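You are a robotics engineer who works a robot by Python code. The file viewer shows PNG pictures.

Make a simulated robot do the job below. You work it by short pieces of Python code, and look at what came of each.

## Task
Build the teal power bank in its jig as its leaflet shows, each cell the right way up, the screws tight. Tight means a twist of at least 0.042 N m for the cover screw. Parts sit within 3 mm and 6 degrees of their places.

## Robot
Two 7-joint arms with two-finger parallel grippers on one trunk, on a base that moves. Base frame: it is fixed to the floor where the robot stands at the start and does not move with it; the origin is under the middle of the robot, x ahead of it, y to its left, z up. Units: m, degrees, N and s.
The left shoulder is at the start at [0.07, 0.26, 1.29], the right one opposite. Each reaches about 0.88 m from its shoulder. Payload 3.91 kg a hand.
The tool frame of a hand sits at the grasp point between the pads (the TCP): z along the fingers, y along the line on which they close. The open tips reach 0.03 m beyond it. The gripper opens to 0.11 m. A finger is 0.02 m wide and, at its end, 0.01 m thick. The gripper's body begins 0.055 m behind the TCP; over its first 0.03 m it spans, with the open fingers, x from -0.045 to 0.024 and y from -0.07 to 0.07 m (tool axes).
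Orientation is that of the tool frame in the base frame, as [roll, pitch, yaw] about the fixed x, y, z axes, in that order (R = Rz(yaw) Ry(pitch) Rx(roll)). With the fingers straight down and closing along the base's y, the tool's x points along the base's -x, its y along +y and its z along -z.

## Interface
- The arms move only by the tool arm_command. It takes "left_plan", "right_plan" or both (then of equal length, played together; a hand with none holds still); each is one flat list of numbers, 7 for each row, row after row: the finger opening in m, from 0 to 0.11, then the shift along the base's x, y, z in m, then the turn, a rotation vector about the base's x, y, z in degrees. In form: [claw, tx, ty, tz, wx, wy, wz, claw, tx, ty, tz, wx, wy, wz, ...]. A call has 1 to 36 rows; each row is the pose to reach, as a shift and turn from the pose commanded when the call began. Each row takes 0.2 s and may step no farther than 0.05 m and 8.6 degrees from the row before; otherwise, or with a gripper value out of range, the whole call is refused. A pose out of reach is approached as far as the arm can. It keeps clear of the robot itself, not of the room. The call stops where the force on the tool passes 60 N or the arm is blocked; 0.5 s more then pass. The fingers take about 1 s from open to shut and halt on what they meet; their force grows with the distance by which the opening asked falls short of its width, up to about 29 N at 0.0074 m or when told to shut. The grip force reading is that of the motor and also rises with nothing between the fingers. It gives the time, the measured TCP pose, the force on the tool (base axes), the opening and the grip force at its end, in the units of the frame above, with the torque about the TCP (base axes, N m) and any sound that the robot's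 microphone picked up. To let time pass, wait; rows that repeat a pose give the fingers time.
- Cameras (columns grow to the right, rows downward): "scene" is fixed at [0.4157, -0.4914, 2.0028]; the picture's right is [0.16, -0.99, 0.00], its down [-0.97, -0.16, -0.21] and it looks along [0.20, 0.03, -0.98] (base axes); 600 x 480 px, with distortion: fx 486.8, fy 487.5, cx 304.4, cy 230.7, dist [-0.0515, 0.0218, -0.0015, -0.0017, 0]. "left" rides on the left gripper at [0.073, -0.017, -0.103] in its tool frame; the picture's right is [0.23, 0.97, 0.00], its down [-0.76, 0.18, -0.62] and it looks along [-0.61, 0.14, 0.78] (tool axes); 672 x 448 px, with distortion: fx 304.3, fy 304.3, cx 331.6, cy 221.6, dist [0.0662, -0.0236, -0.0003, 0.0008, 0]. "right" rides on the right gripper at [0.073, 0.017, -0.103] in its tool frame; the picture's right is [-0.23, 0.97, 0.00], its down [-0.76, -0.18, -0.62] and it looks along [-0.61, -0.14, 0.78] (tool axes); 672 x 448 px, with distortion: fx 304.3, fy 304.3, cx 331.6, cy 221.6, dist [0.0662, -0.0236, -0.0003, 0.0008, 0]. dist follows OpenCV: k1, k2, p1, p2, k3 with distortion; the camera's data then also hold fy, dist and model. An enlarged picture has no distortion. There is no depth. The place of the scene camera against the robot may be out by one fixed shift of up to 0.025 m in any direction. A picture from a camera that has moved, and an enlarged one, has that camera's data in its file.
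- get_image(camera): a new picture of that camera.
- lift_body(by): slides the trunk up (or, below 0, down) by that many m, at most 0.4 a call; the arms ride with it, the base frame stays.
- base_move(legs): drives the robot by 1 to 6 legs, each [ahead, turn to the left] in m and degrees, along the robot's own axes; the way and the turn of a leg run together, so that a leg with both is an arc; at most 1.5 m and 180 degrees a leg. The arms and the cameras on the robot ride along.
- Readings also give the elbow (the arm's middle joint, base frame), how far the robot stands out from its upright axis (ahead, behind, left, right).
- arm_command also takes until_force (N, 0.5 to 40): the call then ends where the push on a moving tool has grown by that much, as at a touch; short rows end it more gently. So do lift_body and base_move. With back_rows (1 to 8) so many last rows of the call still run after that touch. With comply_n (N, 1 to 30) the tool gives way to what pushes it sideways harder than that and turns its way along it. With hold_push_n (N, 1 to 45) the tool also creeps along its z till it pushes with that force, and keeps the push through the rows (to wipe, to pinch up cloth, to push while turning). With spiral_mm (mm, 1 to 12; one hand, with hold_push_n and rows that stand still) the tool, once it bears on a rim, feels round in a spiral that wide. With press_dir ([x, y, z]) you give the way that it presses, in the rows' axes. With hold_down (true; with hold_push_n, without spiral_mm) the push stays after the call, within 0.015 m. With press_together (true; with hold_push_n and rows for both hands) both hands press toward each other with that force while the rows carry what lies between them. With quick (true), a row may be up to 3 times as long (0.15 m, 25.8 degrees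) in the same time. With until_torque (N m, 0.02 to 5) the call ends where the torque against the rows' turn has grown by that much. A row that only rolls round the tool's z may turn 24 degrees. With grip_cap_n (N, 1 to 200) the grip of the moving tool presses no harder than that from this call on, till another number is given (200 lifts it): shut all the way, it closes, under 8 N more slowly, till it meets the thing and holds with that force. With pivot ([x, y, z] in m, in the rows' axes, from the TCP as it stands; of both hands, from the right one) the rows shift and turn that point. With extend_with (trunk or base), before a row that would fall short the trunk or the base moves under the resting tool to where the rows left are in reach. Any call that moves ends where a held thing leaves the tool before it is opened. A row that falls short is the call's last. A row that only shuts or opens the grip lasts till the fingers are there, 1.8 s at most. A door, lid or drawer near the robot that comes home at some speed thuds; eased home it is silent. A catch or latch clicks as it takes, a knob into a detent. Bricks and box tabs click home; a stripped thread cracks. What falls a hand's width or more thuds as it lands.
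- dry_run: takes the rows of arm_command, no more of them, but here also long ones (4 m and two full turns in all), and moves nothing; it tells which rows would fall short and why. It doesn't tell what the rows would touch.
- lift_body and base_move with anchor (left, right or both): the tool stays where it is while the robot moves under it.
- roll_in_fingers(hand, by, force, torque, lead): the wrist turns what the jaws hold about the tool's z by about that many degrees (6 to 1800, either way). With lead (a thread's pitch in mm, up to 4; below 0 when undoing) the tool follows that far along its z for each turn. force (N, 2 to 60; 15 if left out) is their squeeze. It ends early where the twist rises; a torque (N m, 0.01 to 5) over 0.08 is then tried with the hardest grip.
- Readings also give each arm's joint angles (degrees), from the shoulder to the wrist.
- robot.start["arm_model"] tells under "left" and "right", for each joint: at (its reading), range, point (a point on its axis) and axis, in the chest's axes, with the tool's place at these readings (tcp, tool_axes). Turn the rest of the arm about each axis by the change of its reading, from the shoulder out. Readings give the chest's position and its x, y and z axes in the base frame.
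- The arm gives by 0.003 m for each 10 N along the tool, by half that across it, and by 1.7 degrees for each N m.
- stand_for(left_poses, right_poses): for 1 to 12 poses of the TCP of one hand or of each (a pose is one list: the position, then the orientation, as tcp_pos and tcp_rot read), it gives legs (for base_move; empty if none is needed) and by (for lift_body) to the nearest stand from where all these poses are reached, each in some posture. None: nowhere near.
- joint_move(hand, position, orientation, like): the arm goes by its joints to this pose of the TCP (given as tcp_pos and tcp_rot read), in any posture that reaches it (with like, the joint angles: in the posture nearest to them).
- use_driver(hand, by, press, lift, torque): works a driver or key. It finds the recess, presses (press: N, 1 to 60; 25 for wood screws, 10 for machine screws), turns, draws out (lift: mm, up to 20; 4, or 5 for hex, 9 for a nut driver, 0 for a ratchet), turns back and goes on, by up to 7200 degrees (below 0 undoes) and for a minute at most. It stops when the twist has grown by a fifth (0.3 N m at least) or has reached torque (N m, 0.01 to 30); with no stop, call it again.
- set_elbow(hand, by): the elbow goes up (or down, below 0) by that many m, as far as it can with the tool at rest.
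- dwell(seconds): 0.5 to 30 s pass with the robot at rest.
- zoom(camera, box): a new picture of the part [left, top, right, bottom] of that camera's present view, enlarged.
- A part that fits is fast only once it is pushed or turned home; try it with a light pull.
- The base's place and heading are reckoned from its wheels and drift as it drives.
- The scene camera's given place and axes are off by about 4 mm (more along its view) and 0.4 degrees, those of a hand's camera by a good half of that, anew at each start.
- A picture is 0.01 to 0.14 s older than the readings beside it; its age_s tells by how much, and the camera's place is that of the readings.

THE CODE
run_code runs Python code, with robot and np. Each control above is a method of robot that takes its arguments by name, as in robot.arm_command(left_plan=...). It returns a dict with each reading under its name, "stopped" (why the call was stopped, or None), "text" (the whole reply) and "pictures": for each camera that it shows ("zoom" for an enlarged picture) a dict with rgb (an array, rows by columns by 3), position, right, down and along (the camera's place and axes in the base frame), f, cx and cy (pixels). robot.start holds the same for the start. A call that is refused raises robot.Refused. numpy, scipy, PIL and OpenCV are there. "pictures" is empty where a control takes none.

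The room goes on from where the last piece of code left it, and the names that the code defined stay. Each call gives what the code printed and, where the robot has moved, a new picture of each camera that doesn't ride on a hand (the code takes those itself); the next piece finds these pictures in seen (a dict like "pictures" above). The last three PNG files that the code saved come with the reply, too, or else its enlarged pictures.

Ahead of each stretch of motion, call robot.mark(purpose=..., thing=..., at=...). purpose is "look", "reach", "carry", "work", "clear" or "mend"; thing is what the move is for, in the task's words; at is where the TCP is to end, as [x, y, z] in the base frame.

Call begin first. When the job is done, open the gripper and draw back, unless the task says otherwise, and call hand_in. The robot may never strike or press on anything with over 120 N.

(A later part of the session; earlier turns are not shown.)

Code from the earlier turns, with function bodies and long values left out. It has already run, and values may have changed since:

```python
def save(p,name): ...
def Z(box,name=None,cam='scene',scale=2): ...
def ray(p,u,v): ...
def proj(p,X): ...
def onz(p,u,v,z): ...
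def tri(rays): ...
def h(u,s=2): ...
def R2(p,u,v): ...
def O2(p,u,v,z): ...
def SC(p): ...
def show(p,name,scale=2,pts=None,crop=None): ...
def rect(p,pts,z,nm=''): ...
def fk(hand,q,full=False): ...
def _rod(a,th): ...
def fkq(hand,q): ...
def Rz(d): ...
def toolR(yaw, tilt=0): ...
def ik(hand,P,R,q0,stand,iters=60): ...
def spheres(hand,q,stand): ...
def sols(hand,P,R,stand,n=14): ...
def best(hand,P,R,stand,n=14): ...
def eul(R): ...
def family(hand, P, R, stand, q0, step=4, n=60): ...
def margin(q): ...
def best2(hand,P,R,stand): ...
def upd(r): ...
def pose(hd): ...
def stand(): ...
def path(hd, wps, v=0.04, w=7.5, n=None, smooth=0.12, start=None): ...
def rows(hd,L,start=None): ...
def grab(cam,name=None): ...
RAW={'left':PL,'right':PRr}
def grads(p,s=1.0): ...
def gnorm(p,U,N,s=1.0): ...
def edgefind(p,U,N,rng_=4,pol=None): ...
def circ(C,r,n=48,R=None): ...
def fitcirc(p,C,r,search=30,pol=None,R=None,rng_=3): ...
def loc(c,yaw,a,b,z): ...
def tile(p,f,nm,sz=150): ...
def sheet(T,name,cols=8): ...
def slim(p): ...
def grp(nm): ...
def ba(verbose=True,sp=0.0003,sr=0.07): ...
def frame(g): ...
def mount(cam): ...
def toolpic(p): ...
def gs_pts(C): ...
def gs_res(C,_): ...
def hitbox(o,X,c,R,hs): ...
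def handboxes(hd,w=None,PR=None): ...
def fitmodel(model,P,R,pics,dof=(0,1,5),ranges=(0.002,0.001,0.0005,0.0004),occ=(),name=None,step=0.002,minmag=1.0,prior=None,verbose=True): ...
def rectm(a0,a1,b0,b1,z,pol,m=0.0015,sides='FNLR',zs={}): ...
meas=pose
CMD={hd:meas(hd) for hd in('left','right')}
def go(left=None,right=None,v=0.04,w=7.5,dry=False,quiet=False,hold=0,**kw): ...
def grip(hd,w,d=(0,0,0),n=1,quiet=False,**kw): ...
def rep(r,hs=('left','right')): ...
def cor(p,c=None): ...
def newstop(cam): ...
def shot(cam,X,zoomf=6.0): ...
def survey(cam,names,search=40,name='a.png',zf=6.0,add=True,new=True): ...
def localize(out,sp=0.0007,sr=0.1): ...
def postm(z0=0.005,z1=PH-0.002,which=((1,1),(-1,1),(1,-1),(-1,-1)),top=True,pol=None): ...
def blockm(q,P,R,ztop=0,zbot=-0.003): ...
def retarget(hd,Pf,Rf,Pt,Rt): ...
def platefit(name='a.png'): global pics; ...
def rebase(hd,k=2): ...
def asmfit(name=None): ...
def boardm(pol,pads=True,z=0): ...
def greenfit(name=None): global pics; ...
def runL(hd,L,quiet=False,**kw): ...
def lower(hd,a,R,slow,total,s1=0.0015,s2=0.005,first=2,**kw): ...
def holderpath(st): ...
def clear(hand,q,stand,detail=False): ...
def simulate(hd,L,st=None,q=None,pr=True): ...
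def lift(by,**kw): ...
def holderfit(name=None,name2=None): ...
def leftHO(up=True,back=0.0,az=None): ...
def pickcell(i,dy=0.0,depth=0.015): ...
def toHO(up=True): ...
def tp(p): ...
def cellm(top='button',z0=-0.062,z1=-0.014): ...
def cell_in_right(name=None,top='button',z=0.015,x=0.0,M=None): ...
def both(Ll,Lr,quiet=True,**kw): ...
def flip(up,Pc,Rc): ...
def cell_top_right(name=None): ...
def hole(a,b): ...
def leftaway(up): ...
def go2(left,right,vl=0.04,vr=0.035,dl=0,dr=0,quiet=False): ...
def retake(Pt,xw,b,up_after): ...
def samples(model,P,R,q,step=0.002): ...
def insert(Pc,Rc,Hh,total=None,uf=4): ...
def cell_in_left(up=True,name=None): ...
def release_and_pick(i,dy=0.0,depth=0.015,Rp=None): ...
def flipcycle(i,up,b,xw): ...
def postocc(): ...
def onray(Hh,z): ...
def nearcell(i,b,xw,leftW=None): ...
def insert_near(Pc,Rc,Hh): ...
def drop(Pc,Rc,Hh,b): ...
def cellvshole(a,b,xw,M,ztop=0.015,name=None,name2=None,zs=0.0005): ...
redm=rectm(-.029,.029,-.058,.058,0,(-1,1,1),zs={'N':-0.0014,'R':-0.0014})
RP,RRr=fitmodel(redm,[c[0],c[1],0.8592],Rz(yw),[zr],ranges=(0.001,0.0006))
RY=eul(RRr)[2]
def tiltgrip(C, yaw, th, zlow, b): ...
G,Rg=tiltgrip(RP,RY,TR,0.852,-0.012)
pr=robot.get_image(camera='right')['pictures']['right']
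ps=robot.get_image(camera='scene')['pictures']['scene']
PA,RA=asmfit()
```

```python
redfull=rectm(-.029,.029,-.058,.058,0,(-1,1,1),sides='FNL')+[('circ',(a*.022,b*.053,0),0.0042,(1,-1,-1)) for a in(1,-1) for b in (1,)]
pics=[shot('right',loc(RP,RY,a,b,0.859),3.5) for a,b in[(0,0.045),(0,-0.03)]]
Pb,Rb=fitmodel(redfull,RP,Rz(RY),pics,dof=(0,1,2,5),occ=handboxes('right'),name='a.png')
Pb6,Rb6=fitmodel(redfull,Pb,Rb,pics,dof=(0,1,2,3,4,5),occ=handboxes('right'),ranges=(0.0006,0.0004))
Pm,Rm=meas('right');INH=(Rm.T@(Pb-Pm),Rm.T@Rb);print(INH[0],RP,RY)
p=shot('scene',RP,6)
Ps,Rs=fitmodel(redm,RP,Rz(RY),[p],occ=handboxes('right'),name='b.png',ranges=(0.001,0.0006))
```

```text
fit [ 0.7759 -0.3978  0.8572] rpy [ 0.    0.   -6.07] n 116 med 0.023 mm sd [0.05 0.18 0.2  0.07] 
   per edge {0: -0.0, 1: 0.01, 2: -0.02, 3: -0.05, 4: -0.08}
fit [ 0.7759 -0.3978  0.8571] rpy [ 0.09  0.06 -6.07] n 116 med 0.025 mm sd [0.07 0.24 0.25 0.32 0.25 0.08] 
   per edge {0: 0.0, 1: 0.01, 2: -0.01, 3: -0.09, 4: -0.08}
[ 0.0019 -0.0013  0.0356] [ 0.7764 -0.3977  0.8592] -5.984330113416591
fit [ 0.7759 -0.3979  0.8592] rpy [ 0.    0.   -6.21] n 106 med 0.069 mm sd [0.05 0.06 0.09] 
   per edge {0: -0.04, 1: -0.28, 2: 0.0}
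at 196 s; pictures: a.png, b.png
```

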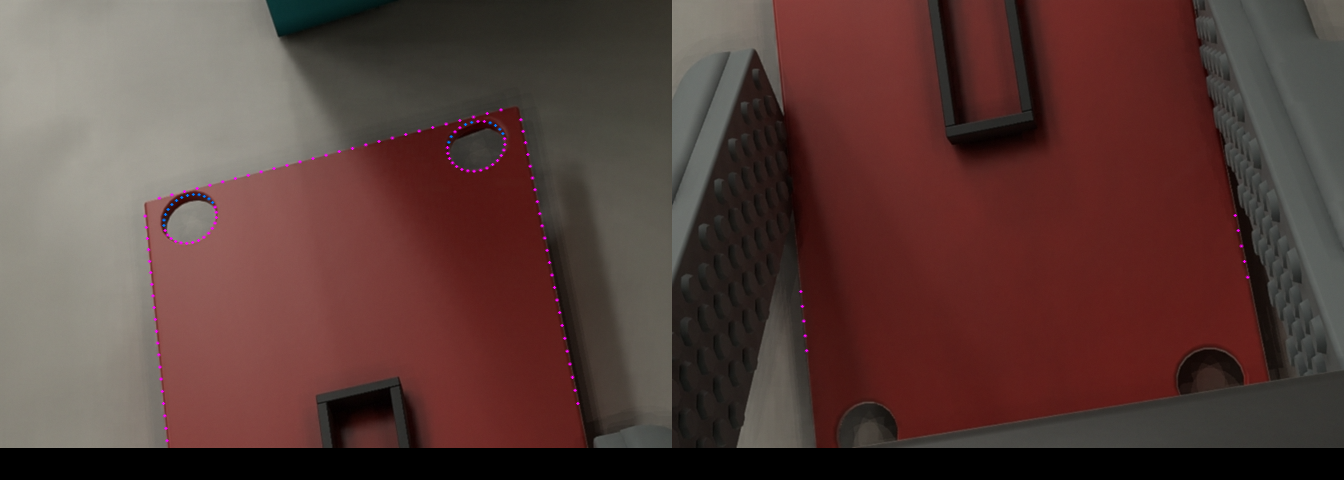

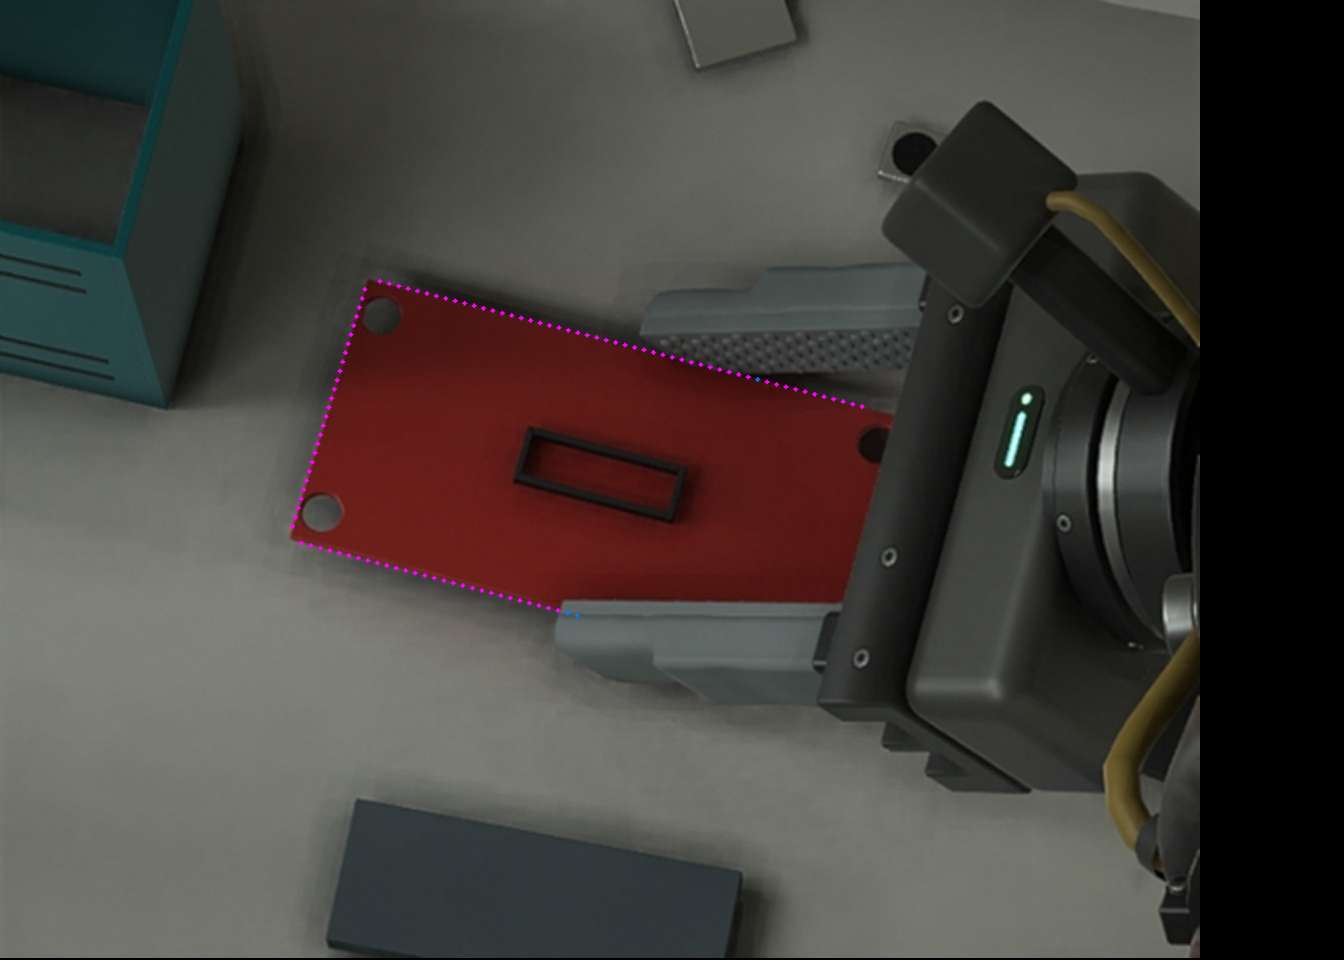

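```python
AY=eul(RA)[2]
Hj,Rj=retarget('right',Pb,Rb,np.r_[PA[:2],0.9545],RA)
print(Hj,eul(Rj))
P0=CMD['right'][0]
wps=[(P0+[-0.004,0,0.03],None,None),((0.68,-0.43,0.975),None,None),(Hj+[0.02,0,0.018],Rj,None),(Hj,Rj,None)]
L=path('right',wps,0.035,start=CMD['right']);simulate('right',L);print(len(L))
robot.mark(purpose='carry',thing='red board',at=[float(x) for x in Hj])
r=runL('right',L)
newstop('right');show(RAW['right'],'a.png',2)
p=shot('scene',np.r_[PA[:2],0.95],6);show(p,'b.png',2)
```

```text
[ 0.5601 -0.4288  0.9757] [np.float64(-179.99999999999997), np.float64(-51.999999999999986), np.float64(88.12470441272197)]
sim right [  73.   61. -103.  104.  -35.   29. -142.] err 0.0000 min margin 28 {'shelf': 0.026, 'back': 0.103, 'wall': 0.046, 'bench': 0.057}
10
right meas-cmd [ 0.43 -0.08 -0.76  0.09 -0.19  0.14]
t 198.5 stopped: None
  right [0.5605, -0.4289, 0.9749] [179.7, -52.1, 88.5] F [0.0, -0.7, -0.8] M [0.02, 0.01, 0.0] w 0.0568 g 26.1
     q [74.7, 60.2, -105.2, 104.1, -33.2, 28.9, -141.5] {'shelf': 0.178, 'back': 0.309, 'wall': 0.047, 'bench': 0.146}
at 198 s; pictures: scene, a.png, b.png
```

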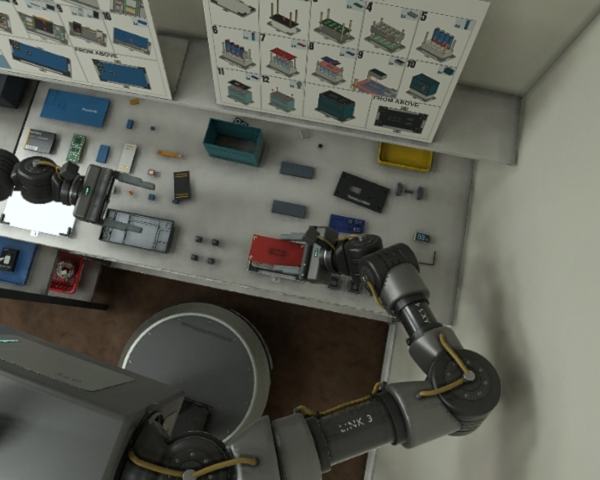

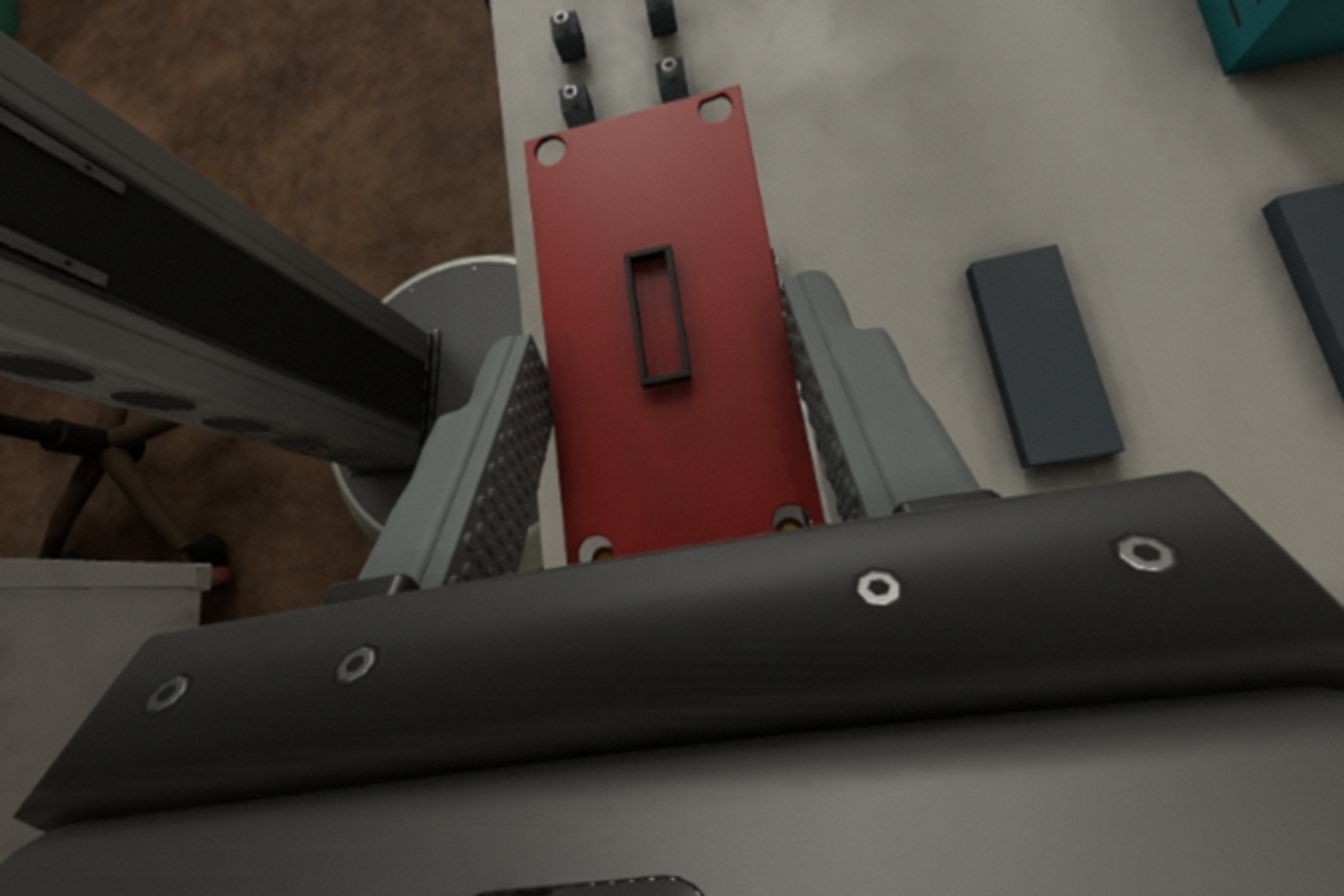

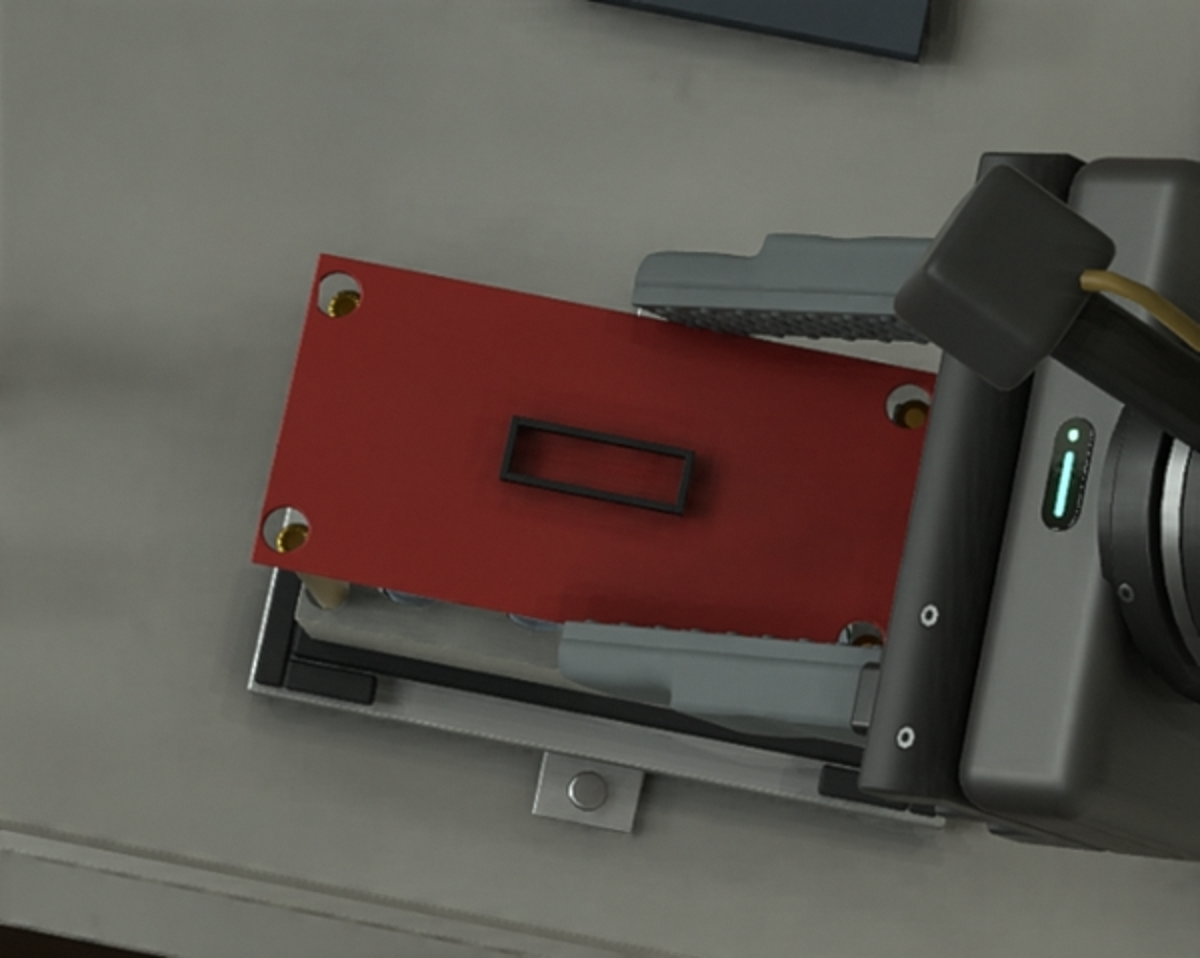

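```python
Pm,Rm=meas('right');Pk,Rk=Pm+Rm@INH[0],Rm@INH[1];print('kin',Pk,np.round(eul(Rk),2))
redS=redm+[('circ',(a*.022,b*.053,-0.0005),0.0042,(1,-1,-1)) for a,b in[(1,1),(-1,1),(1,-1)]]
Ps,Rs=fitmodel(redS,Pk,Rk,[p],occ=handboxes('right'),name='b.png',ranges=(0.0015,0.0006))
Pq,Rq=fitmodel(postm(0,0,which=((1,1),(-1,1),(1,-1))),PA,RA,[p],ranges=(0.0006,0.0004))
print('PA',PA,AY)
ph=shot('right',loc(PA,AY,0,-0.05,0.95),4);show(ph,'a.png',2,pts=np.vstack([proj(cor(ph),circ(loc(PA,AY,a*.022,-.053,0.948),0.00172,16)) for a in(1,-1)]+[proj(cor(ph),circ(Pk+Rk@[a*.022,-.053,0],0.0042,24)) for a in(1,-1)]))
```

```text
kin [ 0.5602 -0.3996  0.9545] [ 0.2   0.   -1.87]
fit [ 0.5615 -0.3986  0.9545] rpy [ 0.2   0.   -2.08] n 177 med 0.044 mm sd [0.04 0.04 0.05] 
   per edge {0: -0.02, 1: -0.13, 2: 0.01, 4: -0.06, 5: -0.06, 6: 0.03}
fit [ 0.5609 -0.3989  0.856 ] rpy [ 0.    0.   -1.84] n 48 med 0.154 mm sd [0.25 0.1  0.24] 
   per edge {0: 0.13, 1: 0.17}
PA [ 0.5605 -0.3995  0.856 ] -1.959904535365128
at 198 s; pictures: b.png, a.png
```

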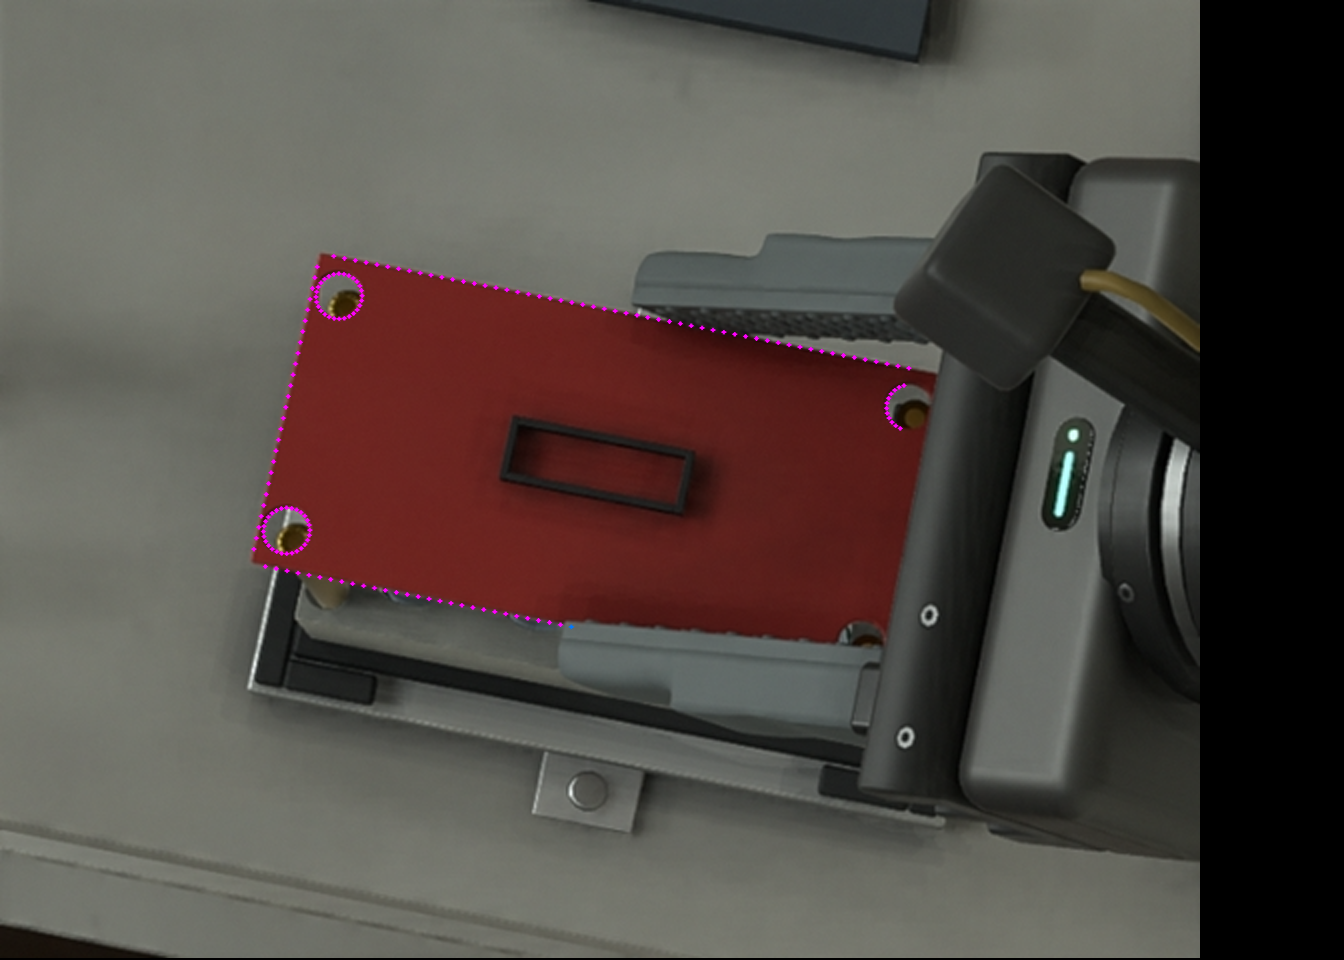

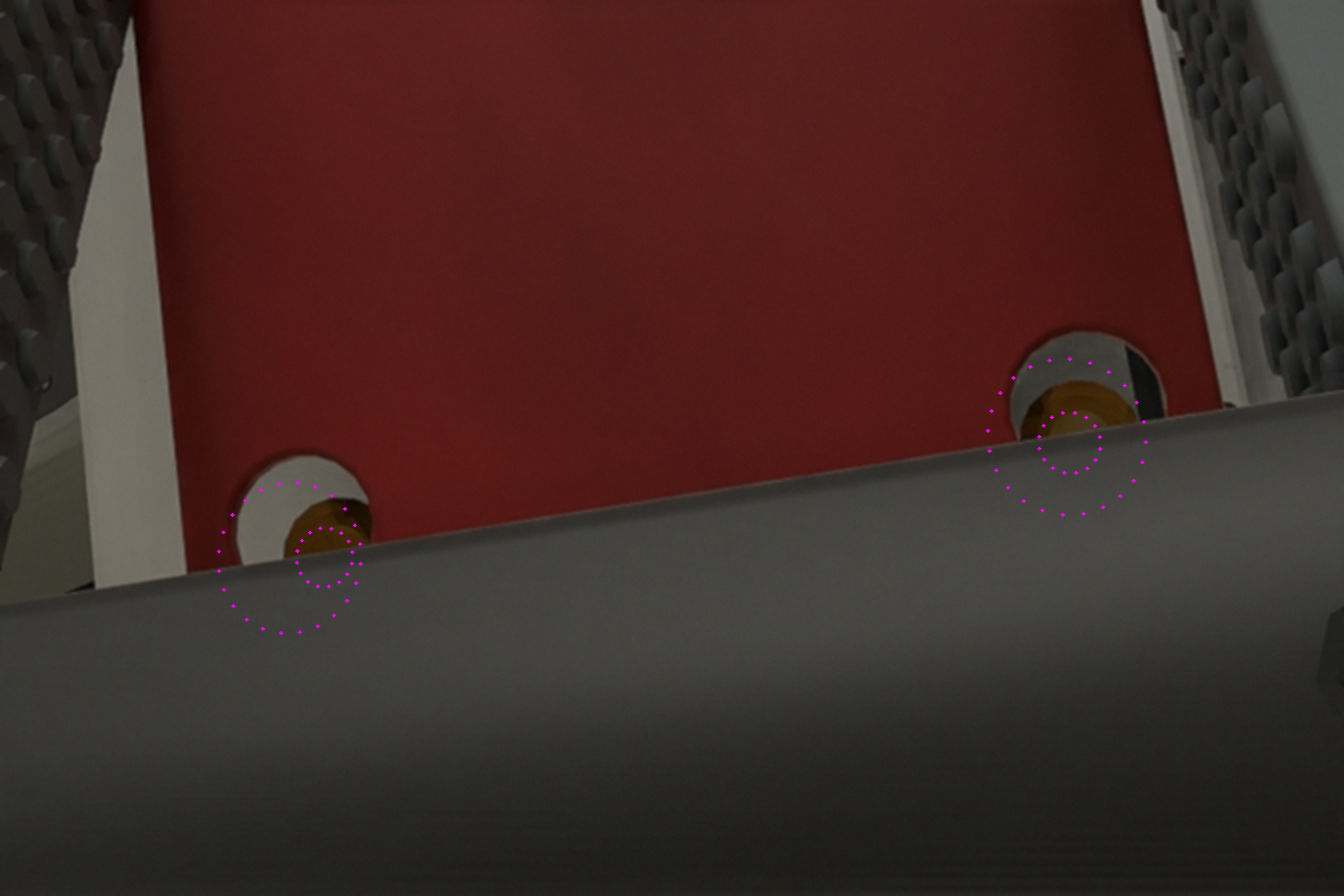

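```python
def checkred(nm=True):
    p=shot('scene',np.r_[PA[:2],0.95],6);Pm,Rm=meas('right');Pk,Rk=Pm+Rm@INH[0],Rm@INH[1]
    Ps,Rs=fitmodel(redS,Pk+[0.0005,0.0005,0],Rk,[p],occ=handboxes('right'),name='b.png',ranges=(0.0015,0.0006))
    print('board-posts mm',((Ps-PA)*1e3)[:2].round(2),'yaw',round(eul(Rs)[2]-AY,2),'z',Ps[2])
    newstop('right');ph=shot('right',loc(PA,AY,0,-0.05,0.95),4);show(ph,'a.png',2)
    return Ps,Rs
r=go(right=[(CMD['right'][0]+[-0.0008,-0.0009,-0.0028],Rz(0.1)@CMD['right'][1],None)],v=0.003)
Ps,Rs=checkred()
```

```text
right meas-cmd [-0.07 -0.88 -1.26  0.09 -0.19  0.04]
t 199.3 stopped: None
  right [0.5592, -0.4306, 0.9716] [179.7, -52.1, 88.5] F [-0.3, 0.9, -0.9] M [0.04, 0.02, 0.03] w 0.0568 g 26.6
     q [74.4, 60.2, -105.3, 103.7, -33.1, 29.0, -141.9] {'shelf': 0.179, 'back': 0.31, 'wall': 0.047, 'bench': 0.143}
fit [ 0.5608 -0.3997  0.9512] rpy [ 0.2   0.   -2.08] n 175 med 0.050 mm sd [0.04 0.05 0.05] 
   per edge {0: -0.0, 1: -0.09, 2: 0.01, 4: -0.03, 5: -0.04, 6: 0.07}
board-posts mm [ 0.29 -0.18] yaw -0.12 z 0.9511943677780129
at 199 s; pictures: scene, b.png, a.png
```

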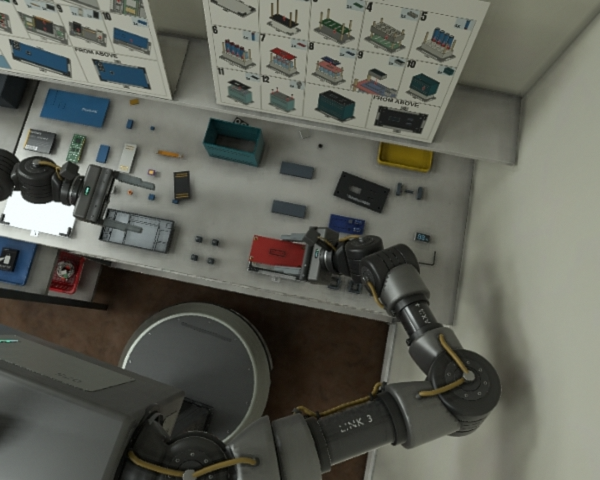

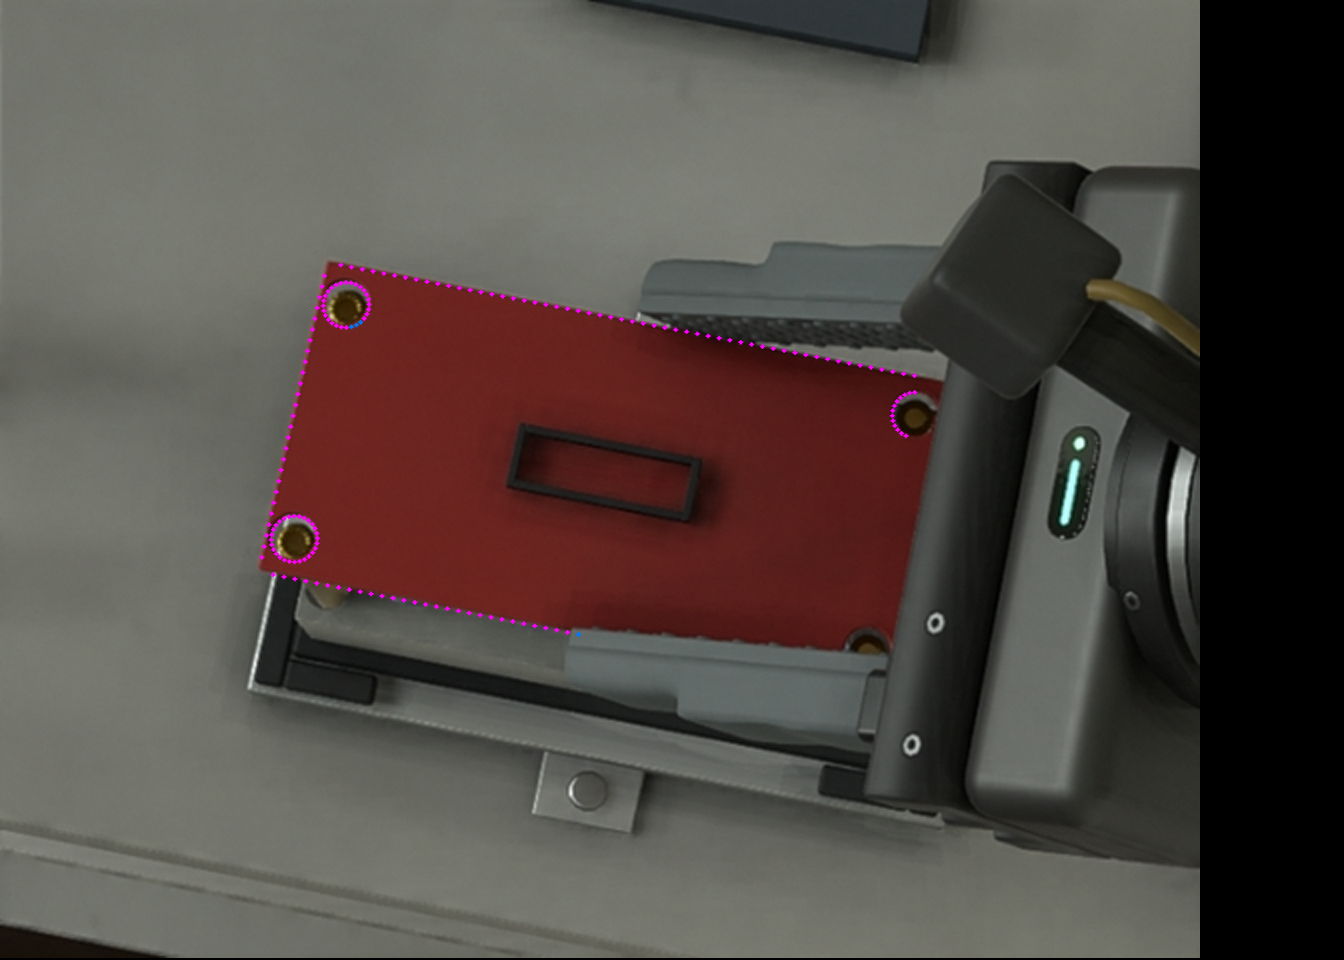

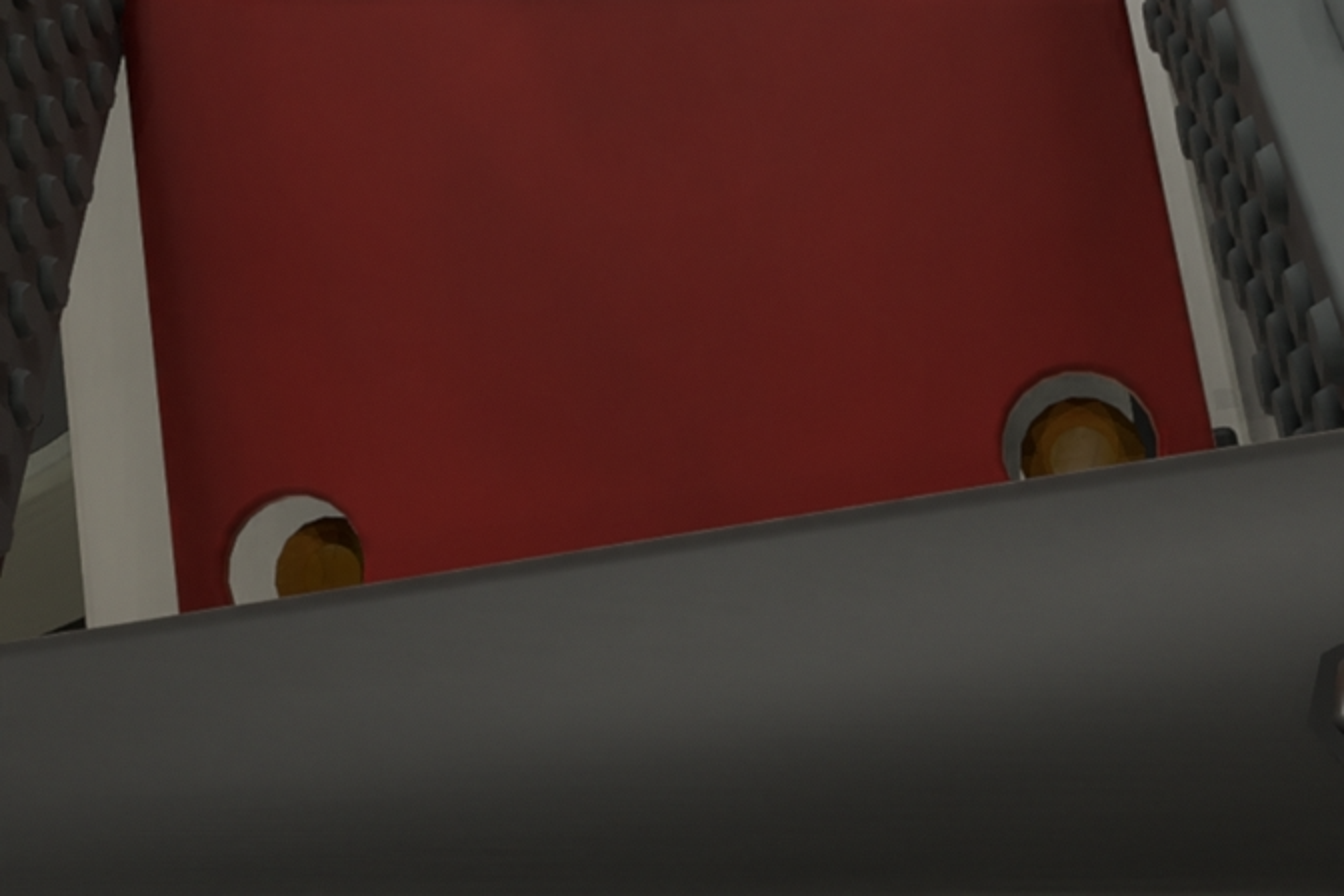

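```python
a=CMD['right'][0]+[0,0,-0.001]
robot.mark(purpose='carry',thing='red board',at=[float(x) for x in a-[0,0,0.022]])
r=lower('right',a,CMD['right'][1],0.004,0.028,s1=0.0015,s2=0.004,first=1,until_force=4)
print(r['text'][:600])
Ps,Rs=checkred()
```

```text
t 202.0 stopped: stopped in row 10 (right hand): the force on the tool changed by as much as was asked; the commanded pose now lies on the row's line, as far along as the tool got
  right [0.5607, -0.4298, 0.9481] [179.7, -52.1, 88.5] F [-0.3, -0.5, 0.6] M [-0.02, 0.01, 0.02] w 0.0568 g 26.8
     q [71.6, 58.6, -105.9, 100.7, -31.5, 29.1, -144.1] {'shelf': 0.183, 'back': 0.31, 'wall': 0.052, 'bench': 0.119}
time: 202.0
left_tcp_pos: [0.5977, -0.0994, 1.0404]
left_tcp_rot: [179.4, -78.3, -92.9]
left_ft_force: [0.1, -0.8, 0.1]
left_moment: [0.0, 0.0, 0.03]
left_width: 0.0818
left_grip_force: 0.0
left_joint angles: [60.3, 50.6, -99.4, 117.6, -0.2, 12.0, -125.8]
left_elbow: [0.549, 0.3701, 1.1929]
right_tcp_pos: [0.5607, -0.4298, 0.9481]
right_tcp_rot: [179.7, -52.1, 88.5]
right_ft_force: [-0.3, -0.5, 0.6]
right_moment: [-0.02, 0.01, 0.02]
right_width: 0.0568
right_grip_force: 26.8
right_joint angles: [71.6, 58.6, -105.9, 100.7, -31.5, 29.1, -144.1]
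right_elbow: [0.3589, -0.7163, 1.2498]
right joints
fit [ 0.5605 -0.4003  0.9277] rpy [ 0.2   0.   -2.12] n 146 med 0.076 mm sd [0.04 0.06 0.06] 
   per edge {0: -0.08, 1: -0.08, 2: 0.04, 4: -0.03, 5: 0.0, 6: -0.18}
board-posts mm [-0.05 -0.82] yaw -0.16 z 0.927694367778013
at 202 s; pictures: scene, b.png, a.png
```

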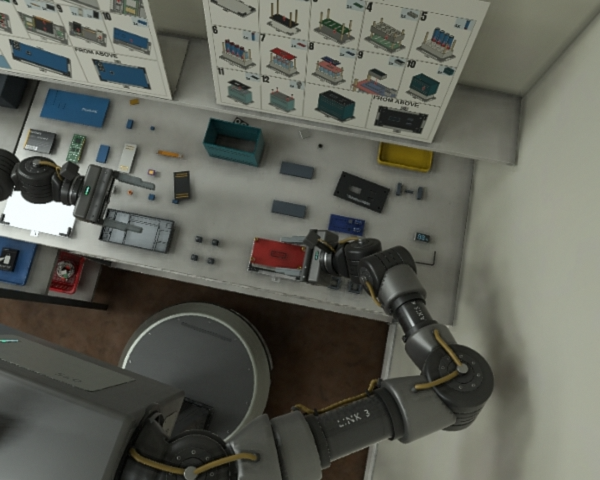

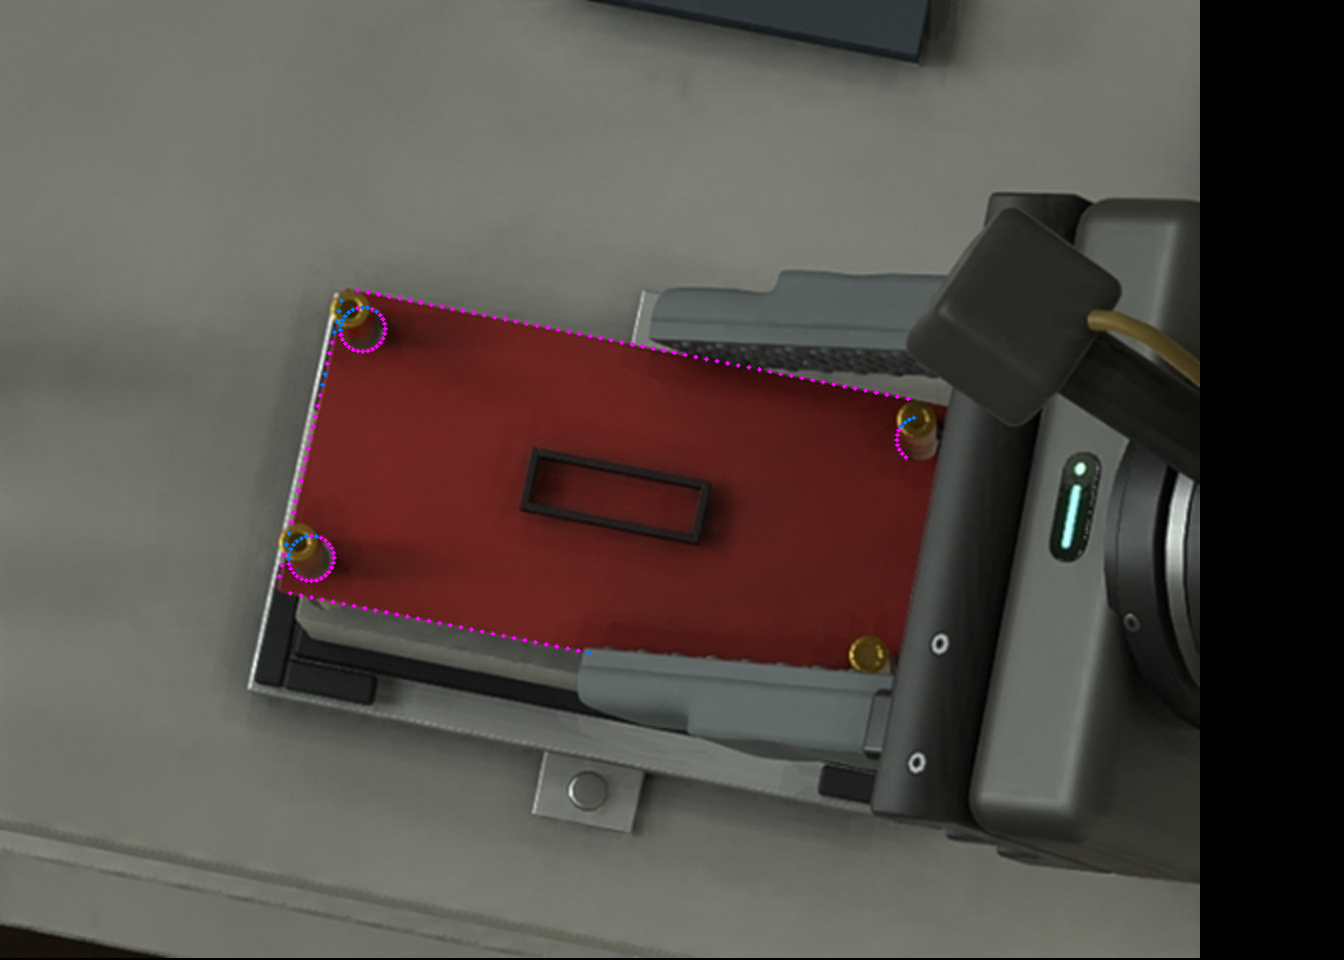

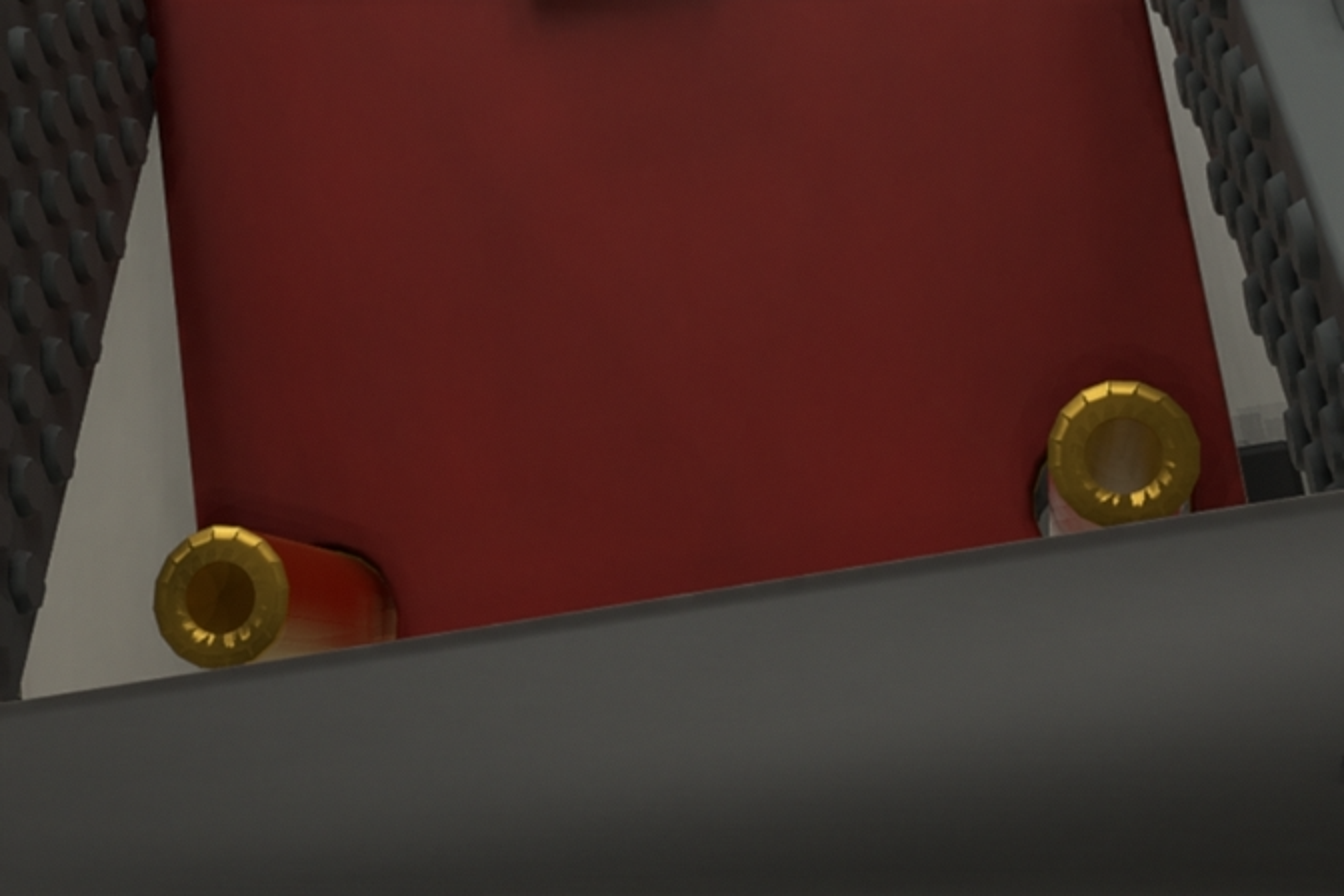

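```python
REDP,REDR=Ps.copy(),Rs.copy()
ph=shot('right',Ps,5);show(ph,'a.png',2);PSOCK=ph
pb=shot('scene',[0.669,-0.5435,0.857],6);show(pb,'b.png',2)
pc=shot('scene',[0.756,-0.568,0.857],6);show(pc,'c.png',2)
```

```text
at 202 s; pictures: a.png, b.png, c.png
```

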